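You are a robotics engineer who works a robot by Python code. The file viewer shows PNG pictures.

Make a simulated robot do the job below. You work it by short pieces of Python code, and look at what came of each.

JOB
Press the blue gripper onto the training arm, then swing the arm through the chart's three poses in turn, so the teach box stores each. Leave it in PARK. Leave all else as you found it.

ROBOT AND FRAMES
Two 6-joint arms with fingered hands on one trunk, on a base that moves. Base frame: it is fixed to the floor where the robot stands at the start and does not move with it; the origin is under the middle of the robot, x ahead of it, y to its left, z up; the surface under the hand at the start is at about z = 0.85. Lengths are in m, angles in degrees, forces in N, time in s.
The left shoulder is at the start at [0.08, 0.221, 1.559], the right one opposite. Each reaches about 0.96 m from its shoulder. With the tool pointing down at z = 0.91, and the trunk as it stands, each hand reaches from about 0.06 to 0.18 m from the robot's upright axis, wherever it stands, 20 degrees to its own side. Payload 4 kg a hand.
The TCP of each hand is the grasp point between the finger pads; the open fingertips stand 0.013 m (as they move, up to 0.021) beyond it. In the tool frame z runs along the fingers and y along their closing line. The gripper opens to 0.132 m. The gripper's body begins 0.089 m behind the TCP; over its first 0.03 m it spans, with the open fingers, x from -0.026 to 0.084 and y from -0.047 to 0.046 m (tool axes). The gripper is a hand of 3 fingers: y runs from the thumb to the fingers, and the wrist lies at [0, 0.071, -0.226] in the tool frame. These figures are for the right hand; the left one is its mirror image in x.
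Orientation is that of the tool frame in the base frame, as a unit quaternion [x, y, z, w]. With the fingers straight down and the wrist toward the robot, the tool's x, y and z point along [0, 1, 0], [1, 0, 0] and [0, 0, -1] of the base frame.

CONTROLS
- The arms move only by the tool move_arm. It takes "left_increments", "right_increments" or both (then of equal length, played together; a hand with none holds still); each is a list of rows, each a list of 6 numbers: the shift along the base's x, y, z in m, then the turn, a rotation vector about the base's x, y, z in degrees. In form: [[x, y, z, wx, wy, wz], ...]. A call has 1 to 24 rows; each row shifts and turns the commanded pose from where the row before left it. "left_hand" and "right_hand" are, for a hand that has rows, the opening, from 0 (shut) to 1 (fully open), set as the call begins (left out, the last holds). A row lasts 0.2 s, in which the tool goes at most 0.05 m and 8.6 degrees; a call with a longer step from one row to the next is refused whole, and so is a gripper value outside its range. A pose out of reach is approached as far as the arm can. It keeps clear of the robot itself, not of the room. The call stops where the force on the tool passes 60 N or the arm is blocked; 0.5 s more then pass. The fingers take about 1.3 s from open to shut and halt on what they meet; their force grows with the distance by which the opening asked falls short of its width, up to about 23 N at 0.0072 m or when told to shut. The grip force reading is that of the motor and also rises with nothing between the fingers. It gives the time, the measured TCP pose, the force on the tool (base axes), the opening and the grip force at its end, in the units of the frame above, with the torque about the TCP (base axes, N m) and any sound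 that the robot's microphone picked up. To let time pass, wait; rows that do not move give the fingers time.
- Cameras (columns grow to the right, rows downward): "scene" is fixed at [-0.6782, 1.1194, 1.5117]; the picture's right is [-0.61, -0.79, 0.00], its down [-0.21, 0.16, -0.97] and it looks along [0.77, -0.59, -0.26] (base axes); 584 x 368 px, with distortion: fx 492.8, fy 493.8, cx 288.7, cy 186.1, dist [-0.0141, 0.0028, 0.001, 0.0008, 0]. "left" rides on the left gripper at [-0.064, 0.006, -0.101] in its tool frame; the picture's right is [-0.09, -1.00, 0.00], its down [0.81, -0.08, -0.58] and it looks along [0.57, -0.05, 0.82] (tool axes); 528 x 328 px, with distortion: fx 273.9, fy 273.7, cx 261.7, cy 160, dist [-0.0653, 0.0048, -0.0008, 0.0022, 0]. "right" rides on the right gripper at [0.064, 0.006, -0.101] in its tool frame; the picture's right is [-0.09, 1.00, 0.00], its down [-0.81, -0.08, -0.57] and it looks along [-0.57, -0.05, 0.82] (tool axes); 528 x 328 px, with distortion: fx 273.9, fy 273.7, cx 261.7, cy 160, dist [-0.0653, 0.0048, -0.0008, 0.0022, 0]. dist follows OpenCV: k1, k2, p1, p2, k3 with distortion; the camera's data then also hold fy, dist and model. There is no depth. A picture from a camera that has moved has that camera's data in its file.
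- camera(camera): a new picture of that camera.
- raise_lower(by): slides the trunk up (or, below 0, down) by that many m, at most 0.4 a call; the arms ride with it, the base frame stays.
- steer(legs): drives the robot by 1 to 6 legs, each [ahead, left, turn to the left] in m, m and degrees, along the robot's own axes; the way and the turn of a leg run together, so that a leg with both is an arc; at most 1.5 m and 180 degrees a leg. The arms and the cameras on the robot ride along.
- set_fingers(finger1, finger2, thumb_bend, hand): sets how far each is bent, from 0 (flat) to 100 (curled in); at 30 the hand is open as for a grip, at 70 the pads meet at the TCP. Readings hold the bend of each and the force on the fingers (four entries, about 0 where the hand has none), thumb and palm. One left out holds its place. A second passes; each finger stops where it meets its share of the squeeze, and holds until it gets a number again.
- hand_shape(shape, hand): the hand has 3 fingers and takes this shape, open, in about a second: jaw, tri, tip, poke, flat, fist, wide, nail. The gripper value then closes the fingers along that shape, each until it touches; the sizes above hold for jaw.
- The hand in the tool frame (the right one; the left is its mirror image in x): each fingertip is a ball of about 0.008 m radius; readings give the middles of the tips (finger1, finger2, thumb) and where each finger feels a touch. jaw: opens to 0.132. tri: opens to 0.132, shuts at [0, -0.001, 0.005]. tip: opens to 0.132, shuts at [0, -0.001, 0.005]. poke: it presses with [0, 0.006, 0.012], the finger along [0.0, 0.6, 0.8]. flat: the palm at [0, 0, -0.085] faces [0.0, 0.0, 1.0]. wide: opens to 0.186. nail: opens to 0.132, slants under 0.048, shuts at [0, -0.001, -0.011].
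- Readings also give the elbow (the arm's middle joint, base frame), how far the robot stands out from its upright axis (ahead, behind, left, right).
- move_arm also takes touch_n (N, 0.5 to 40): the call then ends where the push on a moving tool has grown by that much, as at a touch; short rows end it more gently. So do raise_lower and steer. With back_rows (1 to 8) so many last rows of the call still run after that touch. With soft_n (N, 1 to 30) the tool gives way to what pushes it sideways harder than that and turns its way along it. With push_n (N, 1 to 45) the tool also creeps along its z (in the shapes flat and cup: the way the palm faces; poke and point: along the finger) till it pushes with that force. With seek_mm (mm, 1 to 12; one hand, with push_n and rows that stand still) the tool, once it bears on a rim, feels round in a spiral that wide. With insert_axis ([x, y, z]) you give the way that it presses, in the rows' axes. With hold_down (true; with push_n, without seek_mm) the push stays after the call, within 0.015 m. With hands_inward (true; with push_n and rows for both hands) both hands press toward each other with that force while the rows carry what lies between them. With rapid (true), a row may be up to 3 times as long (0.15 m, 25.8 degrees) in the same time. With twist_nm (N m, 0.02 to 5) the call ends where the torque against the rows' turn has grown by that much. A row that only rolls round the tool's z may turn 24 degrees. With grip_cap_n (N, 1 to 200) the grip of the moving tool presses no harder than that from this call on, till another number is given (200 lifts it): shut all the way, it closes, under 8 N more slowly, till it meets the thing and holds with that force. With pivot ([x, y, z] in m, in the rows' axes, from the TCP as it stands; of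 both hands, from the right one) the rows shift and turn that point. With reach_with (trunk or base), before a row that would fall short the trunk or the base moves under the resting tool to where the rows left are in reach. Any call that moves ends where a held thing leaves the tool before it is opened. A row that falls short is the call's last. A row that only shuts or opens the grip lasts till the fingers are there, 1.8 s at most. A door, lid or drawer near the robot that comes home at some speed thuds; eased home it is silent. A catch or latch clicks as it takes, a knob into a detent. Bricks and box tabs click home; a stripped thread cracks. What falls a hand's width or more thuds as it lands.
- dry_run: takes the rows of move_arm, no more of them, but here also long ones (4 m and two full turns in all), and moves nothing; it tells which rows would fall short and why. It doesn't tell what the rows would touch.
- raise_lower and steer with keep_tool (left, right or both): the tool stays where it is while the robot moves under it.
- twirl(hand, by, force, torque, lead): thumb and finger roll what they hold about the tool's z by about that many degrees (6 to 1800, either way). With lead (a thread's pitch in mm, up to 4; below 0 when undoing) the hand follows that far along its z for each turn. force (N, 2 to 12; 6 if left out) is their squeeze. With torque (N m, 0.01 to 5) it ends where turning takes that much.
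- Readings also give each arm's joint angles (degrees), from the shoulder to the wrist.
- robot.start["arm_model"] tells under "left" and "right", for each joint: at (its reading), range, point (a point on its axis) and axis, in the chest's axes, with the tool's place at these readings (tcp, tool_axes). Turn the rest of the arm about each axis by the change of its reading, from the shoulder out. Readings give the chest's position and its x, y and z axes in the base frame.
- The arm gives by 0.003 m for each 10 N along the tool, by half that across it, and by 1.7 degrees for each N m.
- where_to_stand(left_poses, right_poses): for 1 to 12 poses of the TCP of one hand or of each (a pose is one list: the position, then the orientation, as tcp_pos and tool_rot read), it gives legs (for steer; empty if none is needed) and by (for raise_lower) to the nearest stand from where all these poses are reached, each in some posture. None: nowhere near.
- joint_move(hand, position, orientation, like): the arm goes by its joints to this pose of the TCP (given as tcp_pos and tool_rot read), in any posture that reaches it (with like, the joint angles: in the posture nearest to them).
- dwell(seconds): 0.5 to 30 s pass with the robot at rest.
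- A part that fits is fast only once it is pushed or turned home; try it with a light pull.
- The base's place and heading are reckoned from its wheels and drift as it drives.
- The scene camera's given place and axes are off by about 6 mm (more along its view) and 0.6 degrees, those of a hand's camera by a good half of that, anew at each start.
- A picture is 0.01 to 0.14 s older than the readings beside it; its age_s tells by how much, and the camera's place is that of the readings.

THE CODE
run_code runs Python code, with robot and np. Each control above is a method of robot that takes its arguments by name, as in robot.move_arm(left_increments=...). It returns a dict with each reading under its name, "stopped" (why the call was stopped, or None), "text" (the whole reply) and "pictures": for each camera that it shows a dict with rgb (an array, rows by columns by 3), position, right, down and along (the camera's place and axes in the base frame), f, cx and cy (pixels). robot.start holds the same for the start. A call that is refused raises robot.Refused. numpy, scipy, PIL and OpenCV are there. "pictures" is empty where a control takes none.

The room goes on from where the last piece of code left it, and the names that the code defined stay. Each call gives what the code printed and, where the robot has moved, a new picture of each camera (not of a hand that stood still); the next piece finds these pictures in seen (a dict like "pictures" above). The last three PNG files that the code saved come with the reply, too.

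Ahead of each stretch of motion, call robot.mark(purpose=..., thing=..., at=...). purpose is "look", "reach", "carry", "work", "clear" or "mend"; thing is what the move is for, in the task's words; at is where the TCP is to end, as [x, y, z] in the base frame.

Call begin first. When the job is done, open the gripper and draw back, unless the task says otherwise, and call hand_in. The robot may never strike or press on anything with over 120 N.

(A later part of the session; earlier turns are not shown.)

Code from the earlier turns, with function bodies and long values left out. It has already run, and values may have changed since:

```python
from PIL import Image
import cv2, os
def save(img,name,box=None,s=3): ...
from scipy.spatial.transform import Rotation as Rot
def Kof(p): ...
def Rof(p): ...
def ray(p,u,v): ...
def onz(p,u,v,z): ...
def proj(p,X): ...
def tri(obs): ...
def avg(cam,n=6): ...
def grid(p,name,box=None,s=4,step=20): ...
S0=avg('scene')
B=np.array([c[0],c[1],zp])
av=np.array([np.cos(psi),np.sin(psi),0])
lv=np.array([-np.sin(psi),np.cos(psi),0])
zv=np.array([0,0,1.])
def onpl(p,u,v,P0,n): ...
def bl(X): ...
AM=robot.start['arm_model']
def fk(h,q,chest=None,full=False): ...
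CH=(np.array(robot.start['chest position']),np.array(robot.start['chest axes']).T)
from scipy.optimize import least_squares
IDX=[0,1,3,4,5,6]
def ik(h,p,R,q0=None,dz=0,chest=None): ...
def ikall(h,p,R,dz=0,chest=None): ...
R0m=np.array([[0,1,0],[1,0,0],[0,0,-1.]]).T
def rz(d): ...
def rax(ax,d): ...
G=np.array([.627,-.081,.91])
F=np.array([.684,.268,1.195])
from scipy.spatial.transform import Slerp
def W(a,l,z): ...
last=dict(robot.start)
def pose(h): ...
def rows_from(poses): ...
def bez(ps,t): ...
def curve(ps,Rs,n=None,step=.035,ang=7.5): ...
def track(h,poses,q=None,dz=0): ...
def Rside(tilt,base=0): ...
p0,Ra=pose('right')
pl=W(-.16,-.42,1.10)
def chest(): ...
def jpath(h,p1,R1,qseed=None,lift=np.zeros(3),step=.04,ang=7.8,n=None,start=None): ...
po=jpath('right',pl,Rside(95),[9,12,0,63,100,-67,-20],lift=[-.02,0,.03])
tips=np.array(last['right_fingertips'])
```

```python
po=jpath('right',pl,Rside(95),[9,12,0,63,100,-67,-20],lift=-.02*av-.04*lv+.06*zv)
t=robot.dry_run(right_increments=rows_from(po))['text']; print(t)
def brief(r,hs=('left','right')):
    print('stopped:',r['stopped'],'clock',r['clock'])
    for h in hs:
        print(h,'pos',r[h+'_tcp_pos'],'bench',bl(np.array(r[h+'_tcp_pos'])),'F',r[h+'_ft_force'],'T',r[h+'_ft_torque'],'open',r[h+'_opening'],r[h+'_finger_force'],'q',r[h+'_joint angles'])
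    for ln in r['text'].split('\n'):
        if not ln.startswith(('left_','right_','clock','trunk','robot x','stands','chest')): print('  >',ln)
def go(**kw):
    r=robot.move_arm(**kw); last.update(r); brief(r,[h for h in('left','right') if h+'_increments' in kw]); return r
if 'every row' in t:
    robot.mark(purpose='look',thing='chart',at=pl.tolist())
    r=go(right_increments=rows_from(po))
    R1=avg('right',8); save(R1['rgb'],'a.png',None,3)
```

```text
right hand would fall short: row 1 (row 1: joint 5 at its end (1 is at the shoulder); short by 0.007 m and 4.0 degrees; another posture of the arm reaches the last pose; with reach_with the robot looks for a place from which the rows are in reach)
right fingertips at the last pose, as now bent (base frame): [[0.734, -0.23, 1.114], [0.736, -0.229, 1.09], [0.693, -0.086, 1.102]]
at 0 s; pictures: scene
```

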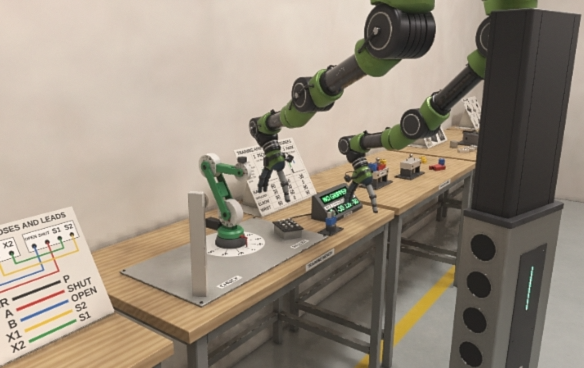

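```python
n=len(po)-1
po=[(p,rax([0,1,0],-14*np.sin(np.pi*(i/n)**.6)*(1-i/n))@R) for i,(p,R) in enumerate(po)]
def resample(po,step=.04,ang=7.8,n=None):
    r=np.array(rows_from(po)); c=np.maximum(np.linalg.norm(r[:,:3],axis=1)/step,np.linalg.norm(r[:,3:],axis=1)/ang)+1e-9
    s=np.r_[0,np.cumsum(c)]; N=n or int(np.ceil(s[-1])); sl=Slerp(s,Rot.from_matrix([R for p,R in po])); Pp=np.array([p for p,R in po])
    return [(np.array([np.interp(x,s,Pp[:,k]) for k in range(3)]),sl(min(x,s[-1])).as_matrix()) for x in np.linspace(0,s[-1],N+1)]
po=resample(po)
t=robot.dry_run(right_increments=rows_from(po))['text']; print(len(po),t)
if 'every row' in t:
    robot.mark(purpose='look',thing='chart',at=pl.tolist())
    r=go(right_increments=rows_from(po))
    R1=avg('right',8); save(R1['rgb'],'a.png',None,3)
```

```text
17 right hand would fall short: row 1 (row 1: joint 5 at its end (1 is at the shoulder); short by 0.007 m and 6.0 degrees; another posture of the arm reaches the last pose; with reach_with the robot looks for a place from which the rows are in reach)
right fingertips at the last pose, as now bent (base frame): [[0.734, -0.23, 1.114], [0.736, -0.229, 1.09], [0.693, -0.086, 1.102]]
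at 0 s; pictures: scene
```

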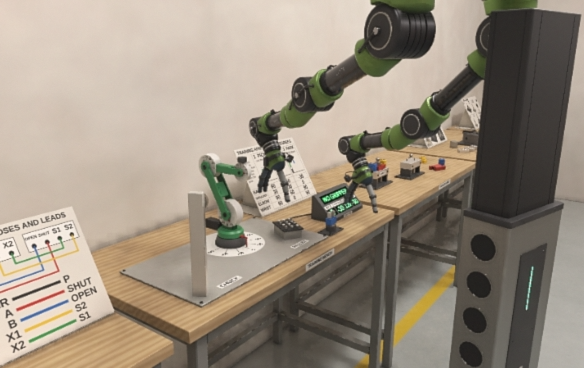

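```python
def orth(R):
    U,_,Vt=np.linalg.svd(R); return U@Vt
def qpath(h,qs,p0,Ra,p1,R1,N=60):
    ch=chest(); po=[]
    e0=p0-fk(h,qs[0],ch)[0]; e1=p1-fk(h,qs[-1],ch)[0]
    r0=Rot.from_matrix(Ra@orth(fk(h,qs[0],ch)[1]).T).as_rotvec(); r1=Rot.from_matrix(R1@orth(fk(h,qs[-1],ch)[1]).T).as_rotvec()
    for t in np.linspace(0,1,N+1):
        T,R=fk(h,bez(qs,t),ch); po.append((T+e0*(1-t)+e1*t,Rot.from_rotvec(r0*(1-t)+r1*t).as_matrix()@orth(R)))
    return po
qa=np.array(last['right_joint angles']); qb,e=ik('right',pl,Rside(95),[9,12,0,63,100,-67,-20])
qm=(qa+qb)/2+[8,10,0,0,-10,0,0]
po=resample(qpath('right',[qa,qm,qb],p0,Ra,pl,Rside(95)))
for p,R in po: print(bl(p),[bl(p+R@t).round(3) for t in tips[[0,2]]])
t=robot.dry_run(right_increments=rows_from(po))['text']; print(len(po),t)
```

```text
[-0.2837 -0.4483  0.9421] [array([-0.21 , -0.457,  0.937]), array([-0.355, -0.428,  0.939])]
[-0.2645 -0.4444  0.9432] [array([-0.191, -0.455,  0.944]), array([-0.335, -0.421,  0.935])]
[-0.2455 -0.4397  0.9465] [array([-0.172, -0.453,  0.954]), array([-0.314, -0.413,  0.933])]
[-0.227  -0.4344  0.9519] [array([-0.156, -0.451,  0.966]), array([-0.293, -0.405,  0.933])]
[-0.2092 -0.4288  0.9594] [array([-0.14 , -0.45 ,  0.979]), array([-0.272, -0.395,  0.937])]
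[-0.1925 -0.4231  0.9689] [array([-0.127, -0.448,  0.994]), array([-0.251, -0.386,  0.942])]
[-0.1773 -0.4176  0.9802] [array([-0.115, -0.447,  1.009]), array([-0.232, -0.376,  0.951])]
[-0.1639 -0.4124  0.9931] [array([-0.106, -0.447,  1.026]), array([-0.213, -0.366,  0.962])]
[-0.1526 -0.4079  1.0072] [array([-0.1  , -0.447,  1.043]), array([-0.197, -0.357,  0.975])]
[-0.1436 -0.4043  1.0221] [array([-0.096, -0.449,  1.059]), array([-0.182, -0.349,  0.99 ])]
[-0.1372 -0.402   1.0374] [array([-0.096, -0.452,  1.074]), array([-0.17 , -0.342,  1.007])]
[-0.1336 -0.401   1.0523] [array([-0.098, -0.456,  1.088]), array([-0.16 , -0.337,  1.024])]
[-0.1329 -0.4016  1.0664] [array([-0.104, -0.462,  1.1  ]), array([-0.153, -0.334,  1.042])]
[-0.1353 -0.4039  1.0788] [array([-0.112, -0.469,  1.109]), array([-0.15 , -0.334,  1.059])]
[-0.1406 -0.4079  1.089 ] [array([-0.124, -0.476,  1.114]), array([-0.149, -0.335,  1.075])]
[-0.1489 -0.4133  1.0962] [array([-0.138, -0.485,  1.115]), array([-0.151, -0.339,  1.089])]
[-0.16 -0.42  1.1 ] [array([-0.156, -0.494,  1.112]), array([-0.157, -0.346,  1.1  ])]
17 every row is in reach
right fingertips at the last pose, as now bent (base frame): [[0.734, -0.23, 1.114], [0.736, -0.229, 1.09], [0.693, -0.086, 1.102]]
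at 0 s; pictures: scene
```

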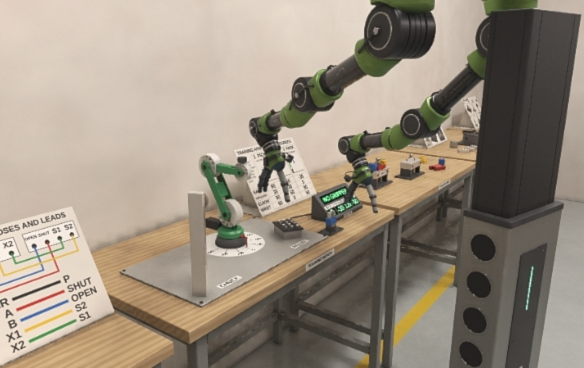

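```python
qm=(qa+qb)/2+[8,11,0,2,-10,0,0]
po=resample(qpath('right',[qa,qm,qb],p0,Ra,pl,Rside(95)))
t=robot.dry_run(right_increments=rows_from(po))['text']; print(len(po),t)
if 'every row' in t:
    robot.mark(purpose='look',thing='chart',at=pl.tolist())
    r=go(right_increments=rows_from(po))
    R1=avg('right',8); save(R1['rgb'],'a.png',None,3)
```

```text
17 every row is in reach
right fingertips at the last pose, as now bent (base frame): [[0.734, -0.23, 1.114], [0.736, -0.229, 1.09], [0.693, -0.086, 1.102]]
stopped: None clock 4.5
right pos [0.7097, -0.1594, 1.1028] bench [-0.1618 -0.4186  1.1028] F [0.0, 0.1, -0.3] T [-0.05, 0.0, -0.02] open 0.132 0.0 q [8.9, 10.9, 0.0, 66.4, 99.9, -66.4, -18.8]
  > right joints allow a turn about the tool's z of: [80.0, -230.0]
at 5 s; pictures: scene, right, a.png
```

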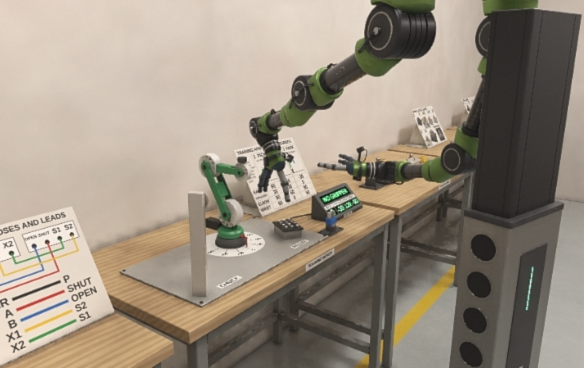

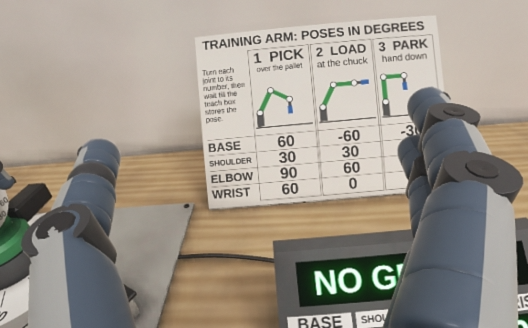

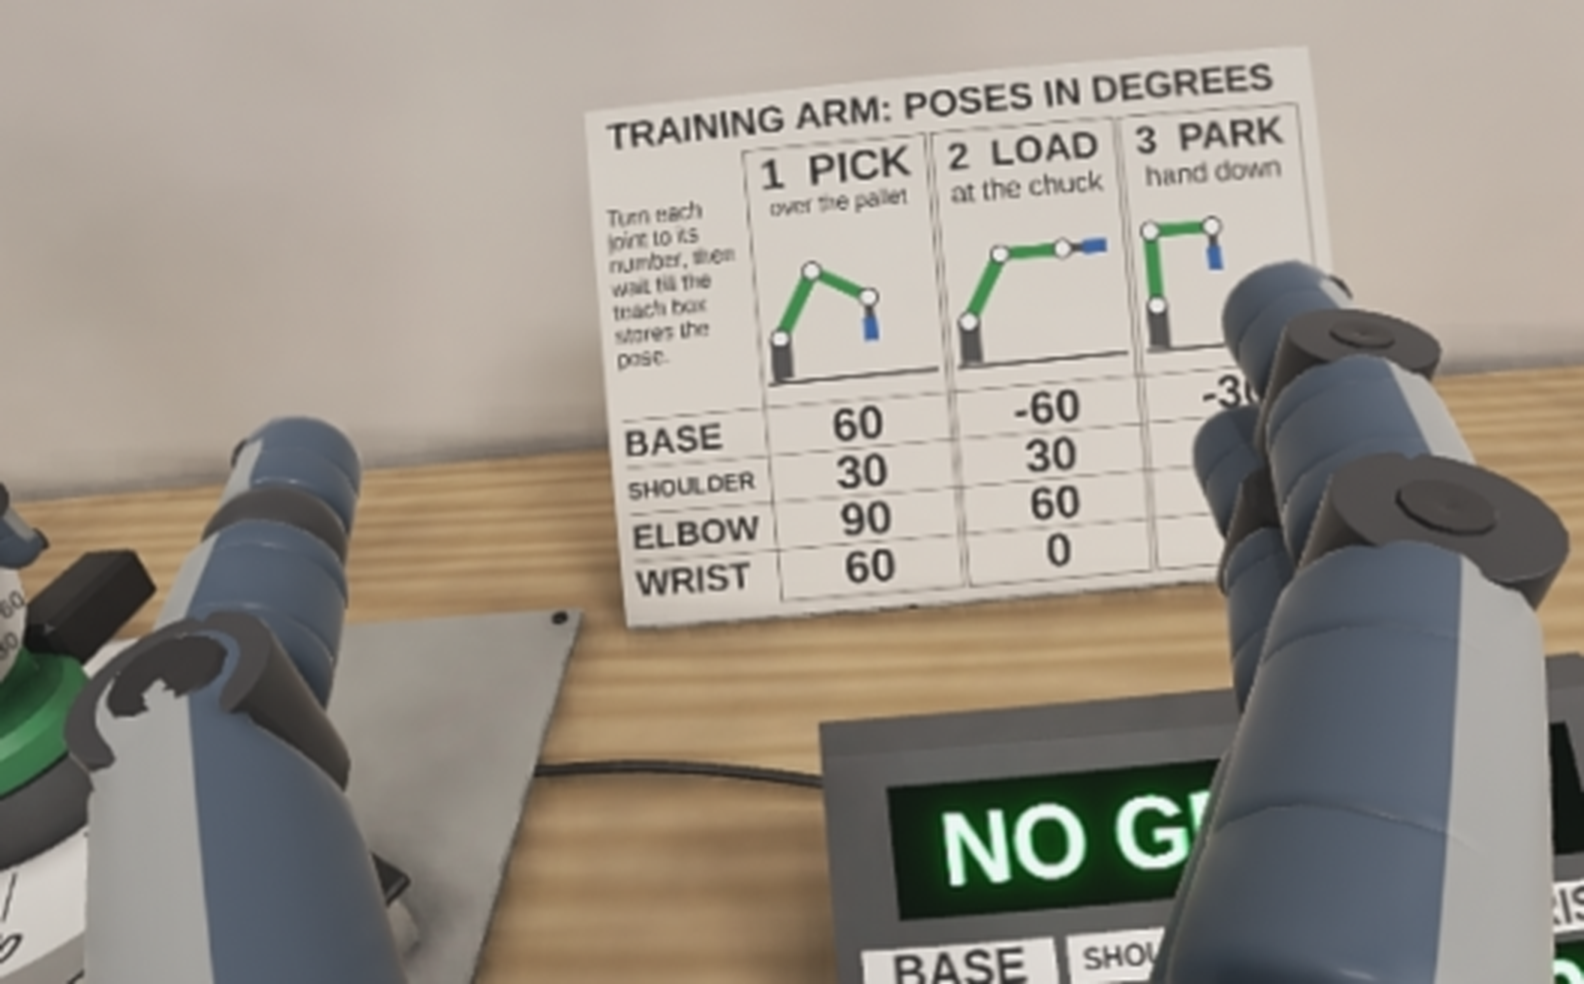

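```python
TA=dict(zs=.973,L1=.18,L2=.16)
def tarm(b,s,e,w=0):
    o=rz(b)@(-av); n=rz(b)@lv
    d=lambda x: o*np.sin(np.radians(x))+zv*np.cos(np.radians(x))
    S=np.array([B[0],B[1],TA['zs']]); E=S+TA['L1']*d(s); Wr=E+TA['L2']*d(s+e)
    return dict(o=o,n=n,S=S,E=E,W=Wr,u=d(s+e),g=d(s+e+w))
POSES=dict(start=(0,-30,120,-90),pick=(60,30,90,60),load=(-60,30,60,0),park=(-30,0,90,90))
def fgrip(b,s,e,yaw,t0,r0,sg=.08):
    k=tarm(b,s,e); R=rz(b)@rax(lv,-(s+e-90))@rax(av,r0)@rax(lv,-t0)@rz(yaw)@R0m
    return k['E']+sg*k['u'],R
import itertools,time
t_=time.time()
def best(h,p,R,ch,seeds):
    b=None
    for sd in seeds:
        q,e=ik(h,p,R,sd,chest=ch)
        if b is None or e<b[1]: b=(q,e)
        if e<.05: break
    return b
for dl,dz,(yaw,t0,r0) in itertools.product((0,.3),(0,),[(106,0,0),(106,15,0),(106,0,20),(106,15,20),(106,0,-20),(106,-20,20),(-74,0,0),(-74,-30,0),(-74,20,0),(-74,0,20)]):
    ch=(CH[0]+lv*dl+[0,0,dz],CH[1]); o=[]
    sd=[[0,40,0,70,40,-90,100]] if yaw==106 else [[0,40,0,70,-40,-90,-100]]
    for n,(b,s,e,w) in POSES.items():
        q,er=best('left',*fgrip(b,s,e,yaw,t0,r0),ch,sd); o.append((n,int(q[3]),int(q[5]),round(er,1)))
    print(dl,dz,yaw,t0,r0,o)
print(time.time()-t_)
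```

```text
0 0 106 0 0 [('start', 37, -89, np.float64(0.0)), ('pick', 73, -62, np.float64(1.8)), ('load', 1, -113, np.float64(3.5)), ('park', 56, -115, np.float64(2.3))]
0 0 106 15 0 [('start', 63, -86, np.float64(0.0)), ('pick', 71, -61, np.float64(3.3)), ('load', 1, -112, np.float64(5.0)), ('park', 77, -115, np.float64(0.0))]
0 0 106 0 20 [('start', 30, -86, np.float64(0.0)), ('pick', 54, -75, np.float64(4.2)), ('load', 72, -115, np.float64(6.6)), ('park', 72, -115, np.float64(1.3))]
0 0 106 15 20 [('start', 60, -87, np.float64(0.0)), ('pick', 51, -73, np.float64(4.2)), ('load', 82, -115, np.float64(5.1)), ('park', 87, -113, np.float64(0.0))]
0 0 106 0 -20 [('start', 27, -88, np.float64(0.0)), ('pick', 85, -42, np.float64(0.4)), ('load', 1, -115, np.float64(5.8)), ('park', 23, -115, np.float64(1.4))]
0 0 106 -20 20 [('start', 12, -87, np.float64(5.2)), ('pick', 54, -75, np.float64(4.7)), ('load', 28, -115, np.float64(5.6)), ('park', 37, -115, np.float64(0.9))]
0 0 -74 0 0 [('start', 12, -91, np.float64(0.5)), ('pick', 12, -114, np.float64(2.8)), ('load', 91, -81, np.float64(0.0)), ('park', 78, -98, np.float64(0.0))]
0 0 -74 -30 0 [('start', 12, -104, np.float64(9.5)), ('pick', 12, -114, np.float64(2.2)), ('load', 71, -86, np.float64(0.0)), ('park', 25, -100, np.float64(0.0))]
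0 0 -74 20 0 [('start', 58, -95, np.float64(0.0)), ('pick', 10, -115, np.float64(4.9)), ('load', 98, -73, np.float64(0.0)), ('park', 95, -87, np.float64(0.0))]
0 0 -74 0 20 [('start', 12, -98, np.float64(3.2)), ('pick', 1, -115, np.float64(9.9)), ('load', 101, -65, np.float64(0.0)), ('park', 79, -93, np.float64(0.0))]
0.3 0 106 0 0 [('start', 12, -59, np.float64(5.2)), ('pick', 34, -47, np.float64(14.6)), ('load', 31, -113, np.float64(0.0)), ('park', 12, -85, np.float64(0.5))]
0.3 0 106 15 0 [('start', 12, -50, np.float64(1.4)), ('pick', 40, -53, np.float64(16.4)), ('load', 54, -114, np.float64(0.0)), ('park', 54, -89, np.float64(0.0))]
0.3 0 106 0 20 [('start', 12, -63, np.float64(8.1)), ('pick', 27, -59, np.float64(18.8)), ('load', 59, -114, np.float64(0.0)), ('park', 12, -81, np.float64(0.3))]
0.3 0 106 15 20 [('start', 12, -55, np.float64(4.4)), ('pick', 31, -63, np.float64(19.4)), ('load', 73, -111, np.float64(0.0)), ('park', 55, -90, np.float64(0.0))]
0.3 0 106 0 -20 [('start', 12, -60, np.float64(3.7)), ('pick', 44, -33, np.float64(11.6)), ('load', 12, -114, np.float64(3.8)), ('park', 12, -90, np.float64(1.9))]
0.3 0 106 -20 20 [('start', 12, -71, np.float64(13.0)), ('pick', 3, -40, np.float64(17.0)), ('load', 12, -103, np.float64(0.7)), ('park', 12, -90, np.float64(6.4))]
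0.3 0 -74 0 0 [('start', 12, -93, np.float64(10.8)), ('pick', 12, -106, np.float64(17.9)), ('load', 68, -85, np.float64(0.0)), ('park', 12, -88, np.float64(1.0))]
0.3 0 -74 -30 0 [('start', 12, -105, np.float64(18.5)), ('pick', 12, -102, np.float64(14.9)), ('load', 12, -84, np.float64(1.5)), ('park', 12, -101, np.float64(10.2))]
0.3 0 -74 20 0 [('start', 12, -87, np.float64(6.5)), ('pick', 12, -110, np.float64(20.8)), ('load', 85, -75, np.float64(0.0)), ('park', 58, -91, np.float64(0.0))]
0.3 0 -74 0 20 [('start', 12, -101, np.float64(14.9)), ('pick', 10, -115, np.float64(23.7)), ('load', 74, -79, np.float64(0.0)), ('park', 12, -93, np.float64(2.9))]
7.021404266357422
at 5 s; pictures: none, as the robot has not moved
```

```python
G=W(-.22,-.32,.905)
Rg=Rside(50); p1=G-.115*Rg[:,2]+.02*zv
p0,Ra=pose('right')
po=resample(curve([p0,(p0+p1)/2+.015*zv-.015*av,p1],[Ra,Rg],n=30))
print(track('right',po))
t=robot.dry_run(right_increments=rows_from(po))['text']; print(len(po),t)
if 'every row' in t:
    robot.mark(purpose='reach',thing='blue gripper',at=G.tolist())
    r=go(right_increments=rows_from(po))
    R2=avg('right',8); grid(R2,'a.png',None,3)
```

```text
[[  9.  12.  65. 100. -66. -20.   0.]
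 [  8.   5.  76.  92. -64.  -7.   0.]
 [  8.   0.  84.  84. -63.   4.   0.]
 [  6.  -4.  91.  77. -64.  15.   0.]
 [  5.  -7.  95.  70. -64.  24.   0.]
 [  2.  -9.  98.  63. -66.  34.   0.]
 [ -0. -10. 100.  58. -67.  42.   0.]]
7 every row is in reach
right fingertips at the last pose, as now bent (base frame): [[0.573, -0.173, 1.004], [0.559, -0.177, 0.985], [0.524, -0.032, 0.995]]
stopped: None clock 6.3
right pos [0.5416, -0.104, 1.0004] bench [-0.3081 -0.3191  1.0004] F [0.6, 0.4, -0.6] T [0.01, -0.02, -0.01] open 0.132 0.1 q [0.0, -10.4, 0.0, 100.7, 57.8, -67.4, 42.0]
  > right joints allow a turn about the tool's z of: [80.0, -250.0]
at 6 s; pictures: scene, right, a.png
```

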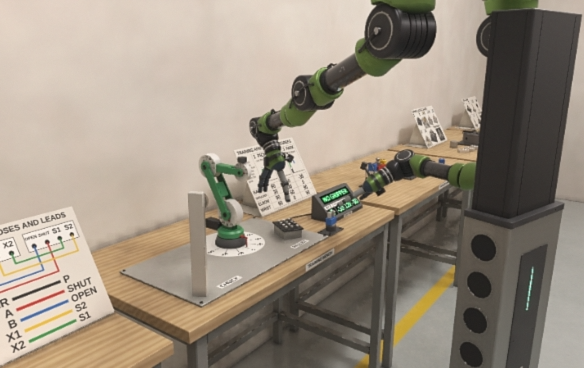

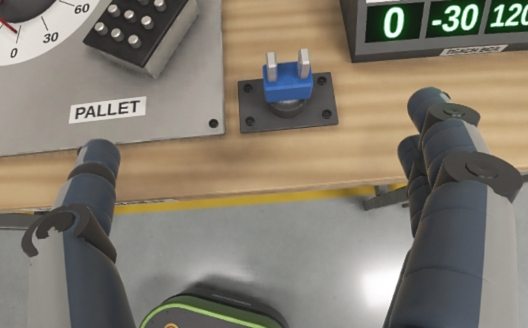

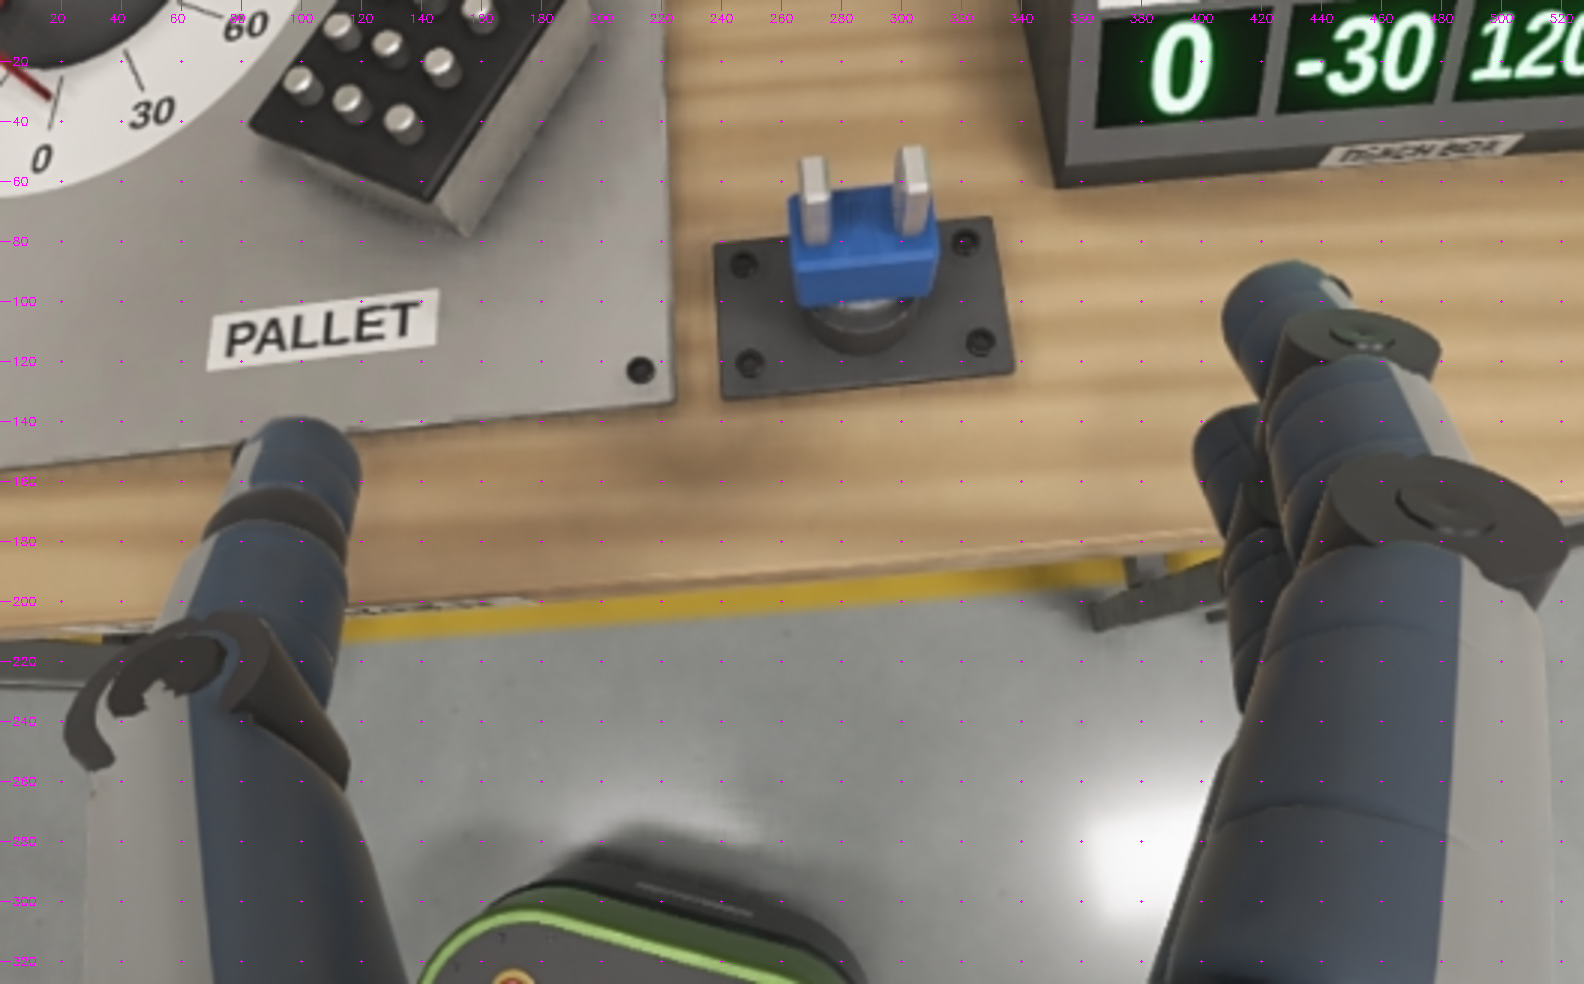

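```python
grid(R2,'a.png',(230,40,345,140),10,10)
S1=avg('scene',8); grid(S1,'b.png',(310,200,350,240),24,5)
print('screw FR',tri([(S1,324,234.3),(R2,212.7,122.7)]))
print('screw BR',tri([(S0,253.6,216.9),(R1,186,205.7)]))
for z in(.855,.86):
    print(z,[bl(onz(R2,u,v,z)) for u,v in [(247,87.5),(321,80),(326.2,113.2),(249.3,120.3),(212.7,122.7)]], bl(onz(R1,186,205.7,z)))
```

```text
screw FR (array([ 0.5996, -0.0296,  0.8631]), [array([0.7, 0.4]), array([-1.2, -2.5])])
screw BR (array([0.9232, 0.0683, 0.863 ]), [array([0.4, 0.6]), array([-0.3, -1.7])])
0.855 [array([-0.1939, -0.3002,  0.855 ]), array([-0.1924, -0.3789,  0.855 ]), array([-0.2307, -0.3797,  0.855 ]), array([-0.2319, -0.3011,  0.855 ]), array([-0.2312, -0.2628,  0.855 ])] [ 0.1114 -0.256   0.855 ]
0.86 [array([-0.1968, -0.3007,  0.86  ]), array([-0.1953, -0.3778,  0.86  ]), array([-0.2329, -0.3787,  0.86  ]), array([-0.234 , -0.3015,  0.86  ]), array([-0.2334, -0.264 ,  0.86  ])] [ 0.1051 -0.2587  0.86  ]
at 6 s; pictures: a.png, b.png
```

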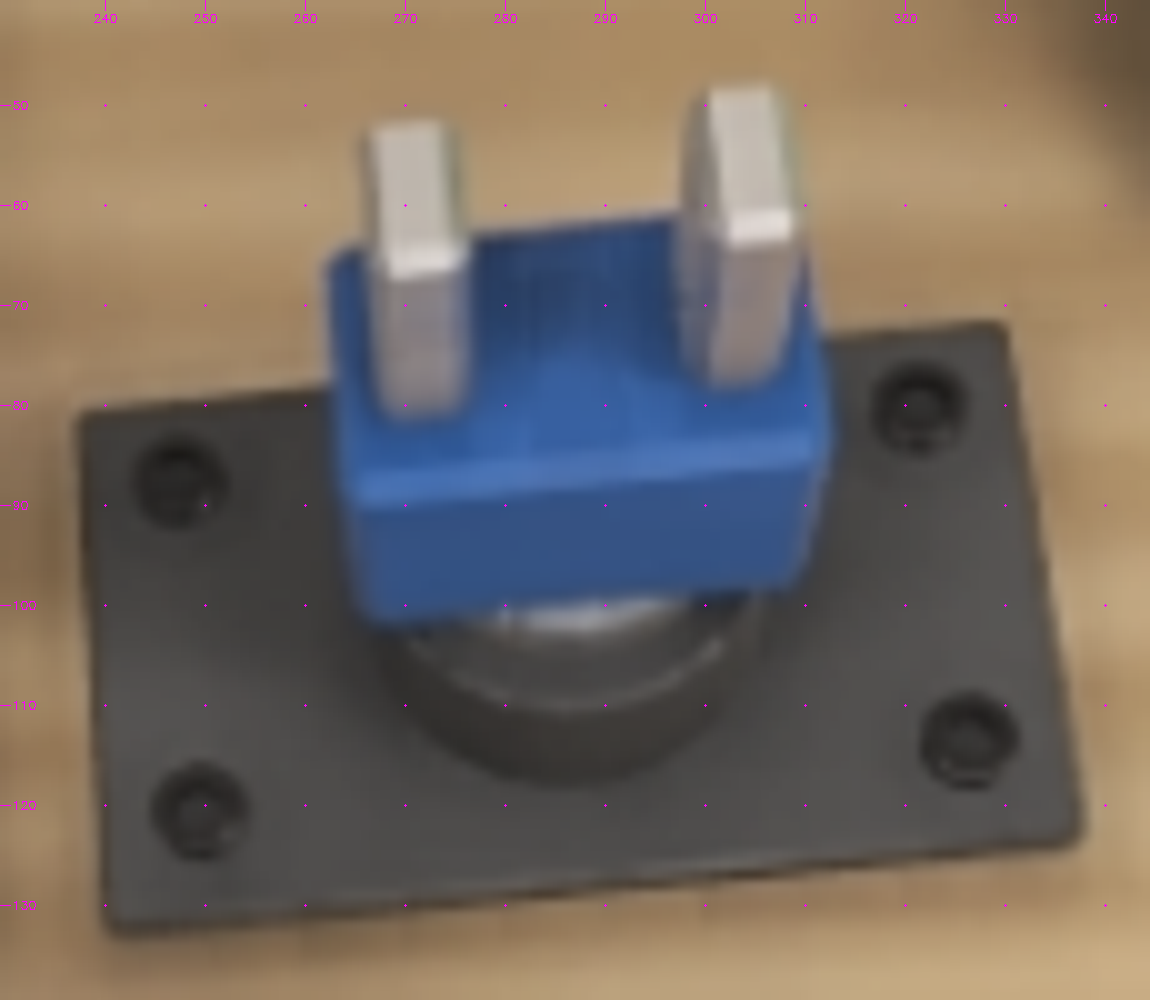

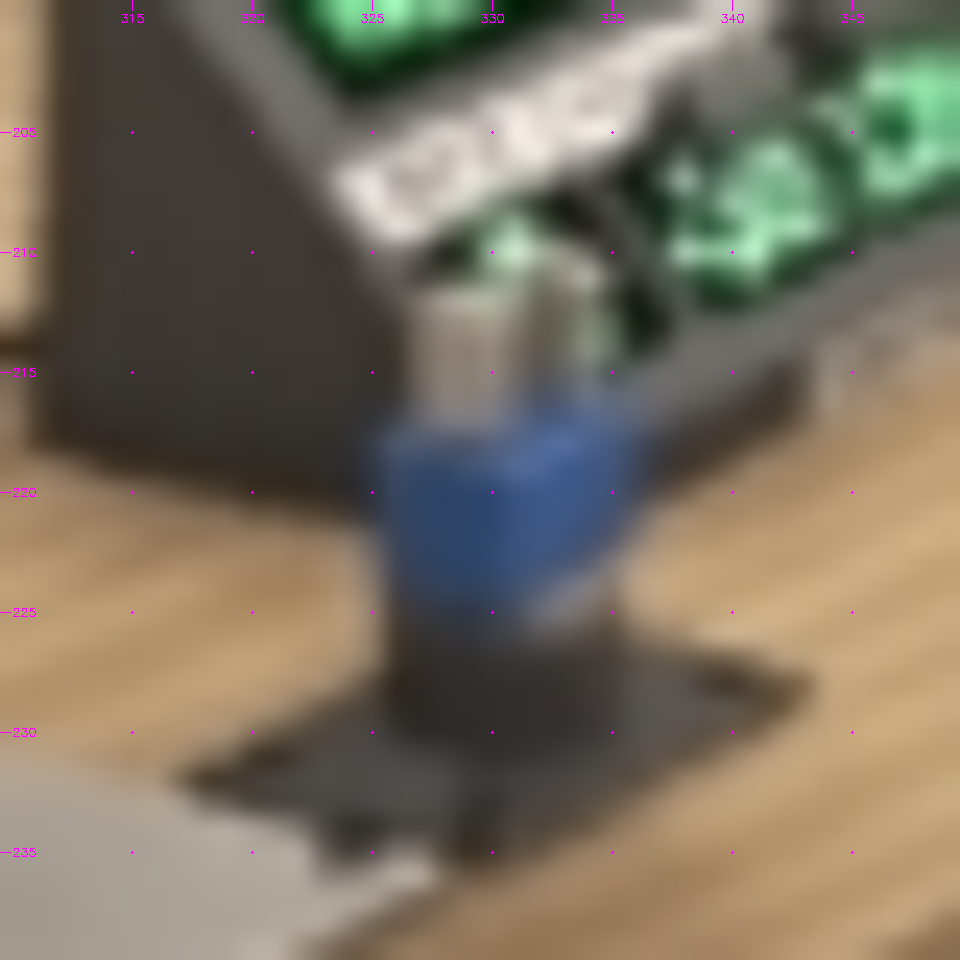

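```python
psi=np.radians(17); av=np.array([np.cos(psi),np.sin(psi),0]); lv=np.array([-np.sin(psi),np.cos(psi),0])
def Rside(tilt,base=0): return rz(base)@rax(lv,-tilt)@rz(np.degrees(psi)-90)@R0m
scr=[bl(onz(R2,u,v,.86)) for u,v in [(247,87.5),(321,80),(326.2,113.2),(249.3,120.3)]]
print(scr,np.mean(scr,0))
for z in(.905,.91,.915,.92):
    c=[bl(onz(R2,u,v,z)) for u,v in [(262,65),(309.5,59.7),(313,83.7),(263.6,88.8)]]
    print(z,np.mean(c,0),c[0]-c[3],c[3]-c[2])
for z in(.88,.885,.89):
    print(z,[bl(onz(R2,u,v,z)) for u,v in [(265.5,102.3),(310,97.7)]])
for z in(.93,.935,.94):
    print(z,[bl(onz(R2,u,v,z)) for u,v in [(271,58.5),(304.3,55)]])
p,R=pose('right')
print(proj(R2,[p+R@np.array(t) for t in last['right_fingertips']]))
```

```text
[array([-0.202 , -0.2972,  0.86  ]), array([-0.2019, -0.3744,  0.86  ]), array([-0.2395, -0.3745,  0.86  ]), array([-0.2393, -0.2974,  0.86  ])] [-0.2207 -0.3359  0.86  ]
0.905 [-0.2191 -0.3366  0.905 ] [ 0.0236 -0.0003  0.    ] [-0.0002  0.0422  0.    ]
0.91 [-0.2222 -0.3362  0.91  ] [ 0.0231 -0.0003  0.    ] [-0.0002  0.0412  0.    ]
0.915 [-0.2253 -0.3358  0.915 ] [ 0.0225 -0.0003  0.    ] [-0.0002  0.0402  0.    ]
0.92 [-0.2285 -0.3354  0.92  ] [ 0.0219 -0.0003  0.    ] [-0.0002  0.0392  0.    ]
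0.88 [array([-0.2313, -0.3156,  0.88  ]), array([-0.231 , -0.3575,  0.88  ])]
0.885 [array([-0.2338, -0.3157,  0.885 ]), array([-0.2335, -0.3567,  0.885 ])]
0.89 [array([-0.2363, -0.3158,  0.89  ]), array([-0.2361, -0.3559,  0.89  ])]
0.93 [array([-0.2194, -0.3237,  0.93  ]), array([-0.2194, -0.3497,  0.93  ])]
0.935 [array([-0.223 , -0.3236,  0.935 ]), array([-0.2229, -0.3489,  0.935 ])]
0.94 [array([-0.2265, -0.3235,  0.94  ]), array([-0.2264, -0.3481,  0.94  ])]
[[429.18   103.7641]
 [418.1851 150.6338]
 [104.1346 156.3465]]
at 6 s; pictures: none, as the robot has not moved
```

```python
C=W(-.2207,-.3362,.896); Rg=Rside(45)
p1=C-.045*Rg[:,2]
p0,Ra=pose('right')
po=resample(curve([p0,p1-.03*Rg[:,2],p1],[Ra,Rg],n=30),step=.022)
t=robot.dry_run(right_increments=rows_from(po))['text']; print(len(po),t)
if 'every row' in t:
    robot.mark(purpose='reach',thing='blue gripper',at=C.tolist())
    r=go(right_increments=rows_from(po),right_hand=.55)
    R3=avg('right',8); grid(R3,'a.png',(150,10,400,210),6,10)
    print(last['right_fingertips'])
```

```text
6 every row is in reach
right fingertips at the last pose, as now bent (base frame): [[0.64, -0.176, 0.93], [0.624, -0.181, 0.913], [0.588, -0.036, 0.923]]
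stopped: None clock 8.1
right pos [0.6052, -0.1103, 0.9281] bench [-0.2546 -0.3382  0.9281] F [0.4, 0.6, -0.4] T [-0.04, 0.01, -0.05] open 0.073 0.1 q [0.5, 3.5, 0.0, 76.2, 58.8, -65.3, 36.2]
  > right joints allow a turn about the tool's z of: [90.0, -240.0]
[[0.0121, 0.0443, 0.0066], [-0.0117, 0.0443, 0.0066], [0.0003, -0.0458, 0.0042]]
at 8 s; pictures: scene, right, a.png
```

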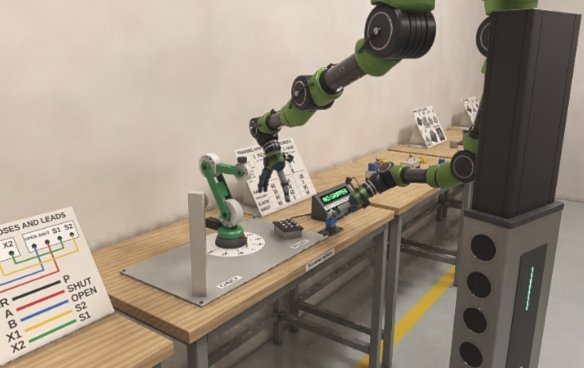

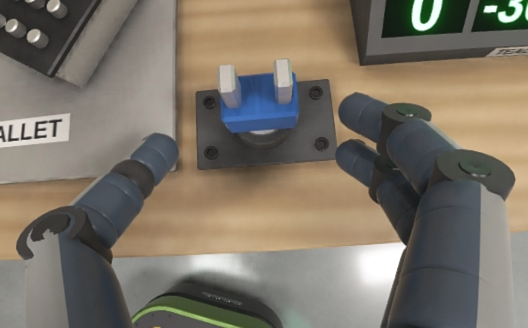

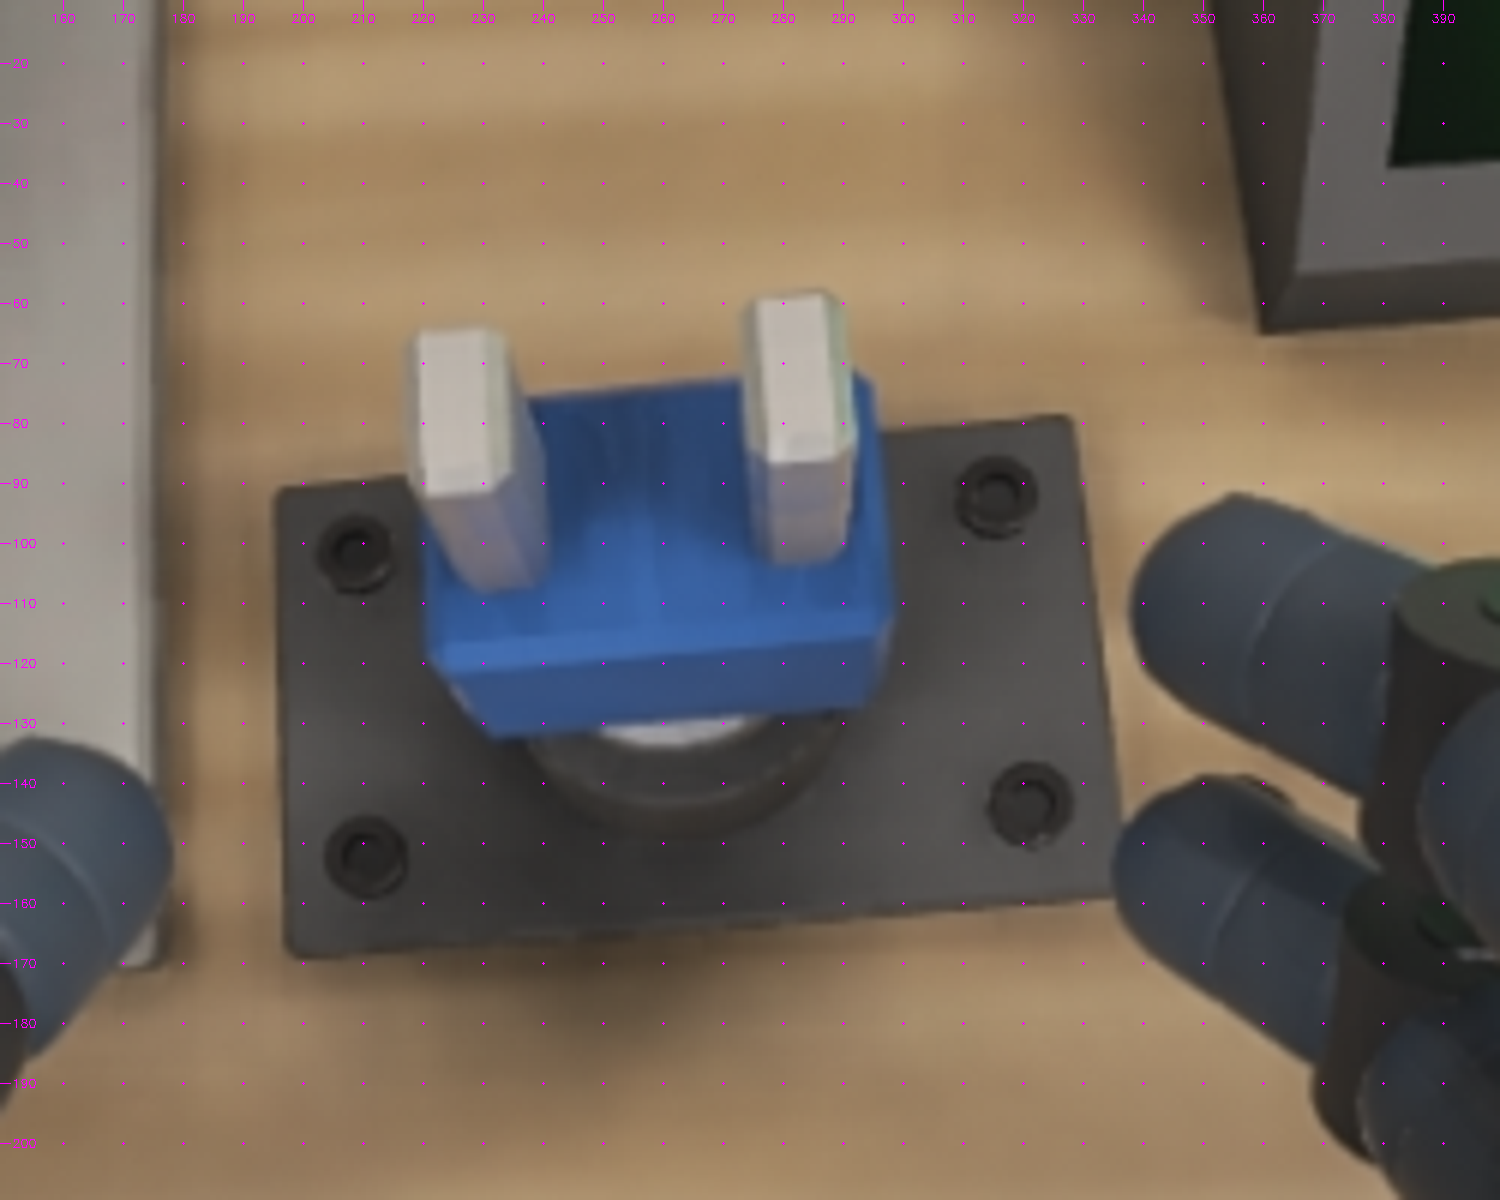

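```python
pairs=dict(s1=((247,87.5),(208.5,101.3)),s2=((321,80),(315.5,91.7)),s3=((326.2,113.2),(321.2,143)),s4=((249.3,120.3),(210.5,152)),
 j1=((271,58.5),(225.7,76)),j2=((304.3,55),(282,70)),jb1=((271.5,81.2),(233.2,108)),jb2=((303.5,78),(282.7,103.5)),
 fl=((265.3,90),(223.7,121.3)),fr=((311,85.5),(296.3,115)),bl_=((266,102.2),(231.5,132.7)),br=((309.3,97.8),(293.5,127)))
for k,(a,b) in pairs.items():
    X,e=tri([(R2,*a),(R3,*b)]); print(k,bl(X),e)
def overlay(p,h,name,extra=[],s=3,st=None):
    st=st or last
    P_,R=np.array(st[h+'_tcp_pos']),Rot.from_quat(st[h+'_tool_rot']).as_matrix()
    im=np.array(Image.fromarray(p['rgb']).resize((p['rgb'].shape[1]*s,p['rgb'].shape[0]*s),Image.BICUBIC))
    for t in st[h+'_fingertips']:
        X=P_+R@np.array(t); d=X-p['position']; d/=np.linalg.norm(d); e1=np.cross(d,[0,0.1,1]); e1/=np.linalg.norm(e1); e2=np.cross(d,e1)
        extra=extra+[[X+.008*(np.cos(a)*e1+np.sin(a)*e2) for a in np.linspace(0,2*np.pi,30)]]
    for c in extra:
        cv2.polylines(im,[((proj(p,c)+.5)*s).astype(np.int32)],False,(255,255,0),1)
    Image.fromarray(im).save(name)
overlay(R3,'right','a.png')
```

```text
s1 [-0.1992 -0.2968  0.855 ] [array([0., 0.]), array([-0.1, -0.1])]
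s2 [-0.2003 -0.3753  0.8571] [array([0.3, 0. ]), array([-0.4, -0.1])]
s3 [-0.2385 -0.3753  0.8575] [array([0.2, 0. ]), array([-0.3, -0. ])]
s4 [-0.2382 -0.2974  0.857 ] [array([0.2, 0.2]), array([-0.3, -0.2])]
j1 [-0.2197 -0.3238  0.93  ] [array([0.2, 0.2]), array([-0.4, -0.4])]
j2 [-0.2203 -0.3495  0.9312] [array([0.1, 0.1]), array([-0.2, -0.1])]
jb1 [-0.2268 -0.323   0.9082] [array([0.4, 0.3]), array([-0.7, -0.5])]
jb2 [-0.2284 -0.3494  0.9115] [array([0., 0.]), array([-0., -0.])]
fl [-0.2325 -0.317   0.9048] [array([0.3, 0.3]), array([-0.5, -0.4])]
fr [-0.2333 -0.3558  0.9064] [array([0.4, 0.1]), array([-0.6, -0.2])]
bl_ [-0.2319 -0.3166  0.8804] [array([0.6, 0.4]), array([-1. , -0.6])]
br [-0.2337 -0.3558  0.8854] [array([-0.3, -0.1]), array([0.4, 0.1])]
at 8 s; pictures: a.png
```

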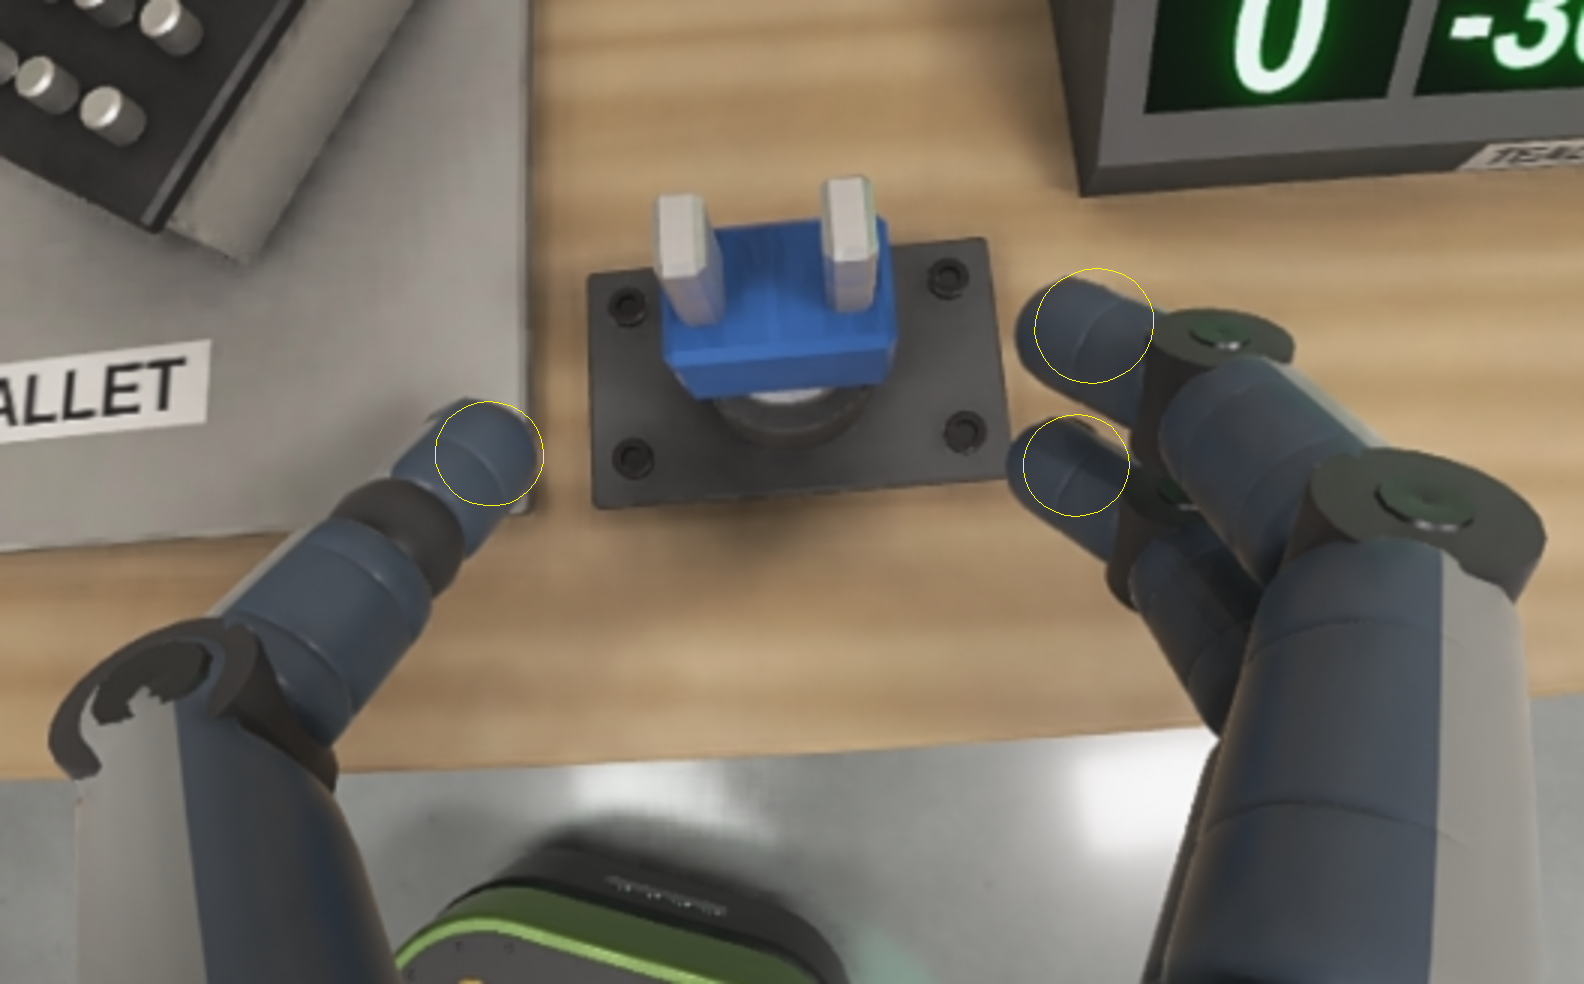

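```python
C=W(-.2205,-.3384,.896); p1=C-.0055*Rg[:,2]
p0,Ra=pose('right')
po=curve([p0,p1],[Ra,Rg],n=3)
r=go(right_increments=rows_from(po))
R4=r['pictures']['right']
err=p1-pose('right')[0]; print('err',err)
overlay(R4,'right','a.png')
if np.linalg.norm(err)<.0025 and not r['stopped']:
    r=go(right_increments=[[0]*6],right_hand=0)
    print({k:v for k,v in r.items() if 'right_f' in k or 'touch' in k})
    R5=avg('right',6); overlay(R5,'right','b.png')
```

```text
stopped: None clock 10.2
right pos [0.6376, -0.0995, 0.8976] bench [-0.2205 -0.3374  0.8976] F [0.4, -0.3, 1.0] T [-0.03, 0.0, 0.02] open 0.0731 0.1 q [-0.9, 10.8, 0.0, 61.7, 61.8, -60.8, 29.4]
  > right joints allow a turn about the tool's z of: [90.0, -250.0]
Traceback (most recent call last):
  File "code18", line 6, in <module>
    R4=r['pictures']['right']
       ~~~~~~~~~~~~~^^^^^^^^^
KeyError: 'right'
at 10 s; pictures: scene, right
```

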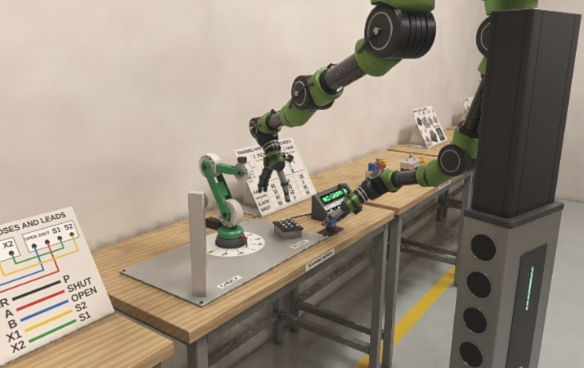

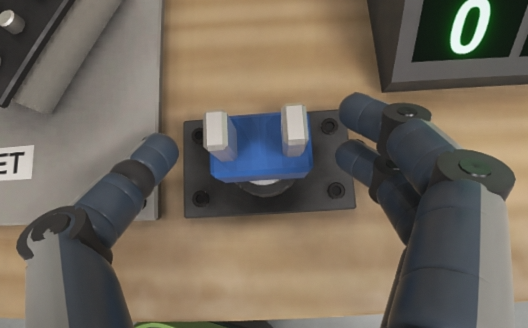

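```python
def now(cam='scene'):
    r=robot.camera(camera=cam); last.update({k:v for k,v in r.items()}); return r
r=now('right'); print(r['text'])
print(bl(pose('right')[0]), np.degrees(Rot.from_matrix(pose('right')[1]@Rg.T).as_rotvec()))
R4=avg('right',6); print(R4['position'])
def box(c,R,h):
    s=[(-1,-1),(1,-1),(1,1),(-1,1),(-1,-1)]
    o=[[c+R@np.array([x*h[0],y*h[1],z*h[2]]) for x,y in s] for z in(-1,1)]
    return o+[[o[0][i],o[1][i]] for i in range(4)]
Rb=np.array([av,lv,zv]).T
overlay(R4,'right','a.png',box(W(-.2205,-.3364,.8955),Rb,(.012,.021,.012)))
```

```text
taken
[-0.2205 -0.3374  0.8976] [-0.0317 -0.1998  0.2761]
[ 0.6146 -0.1126  1.0135]
at 10 s; pictures: a.png
```

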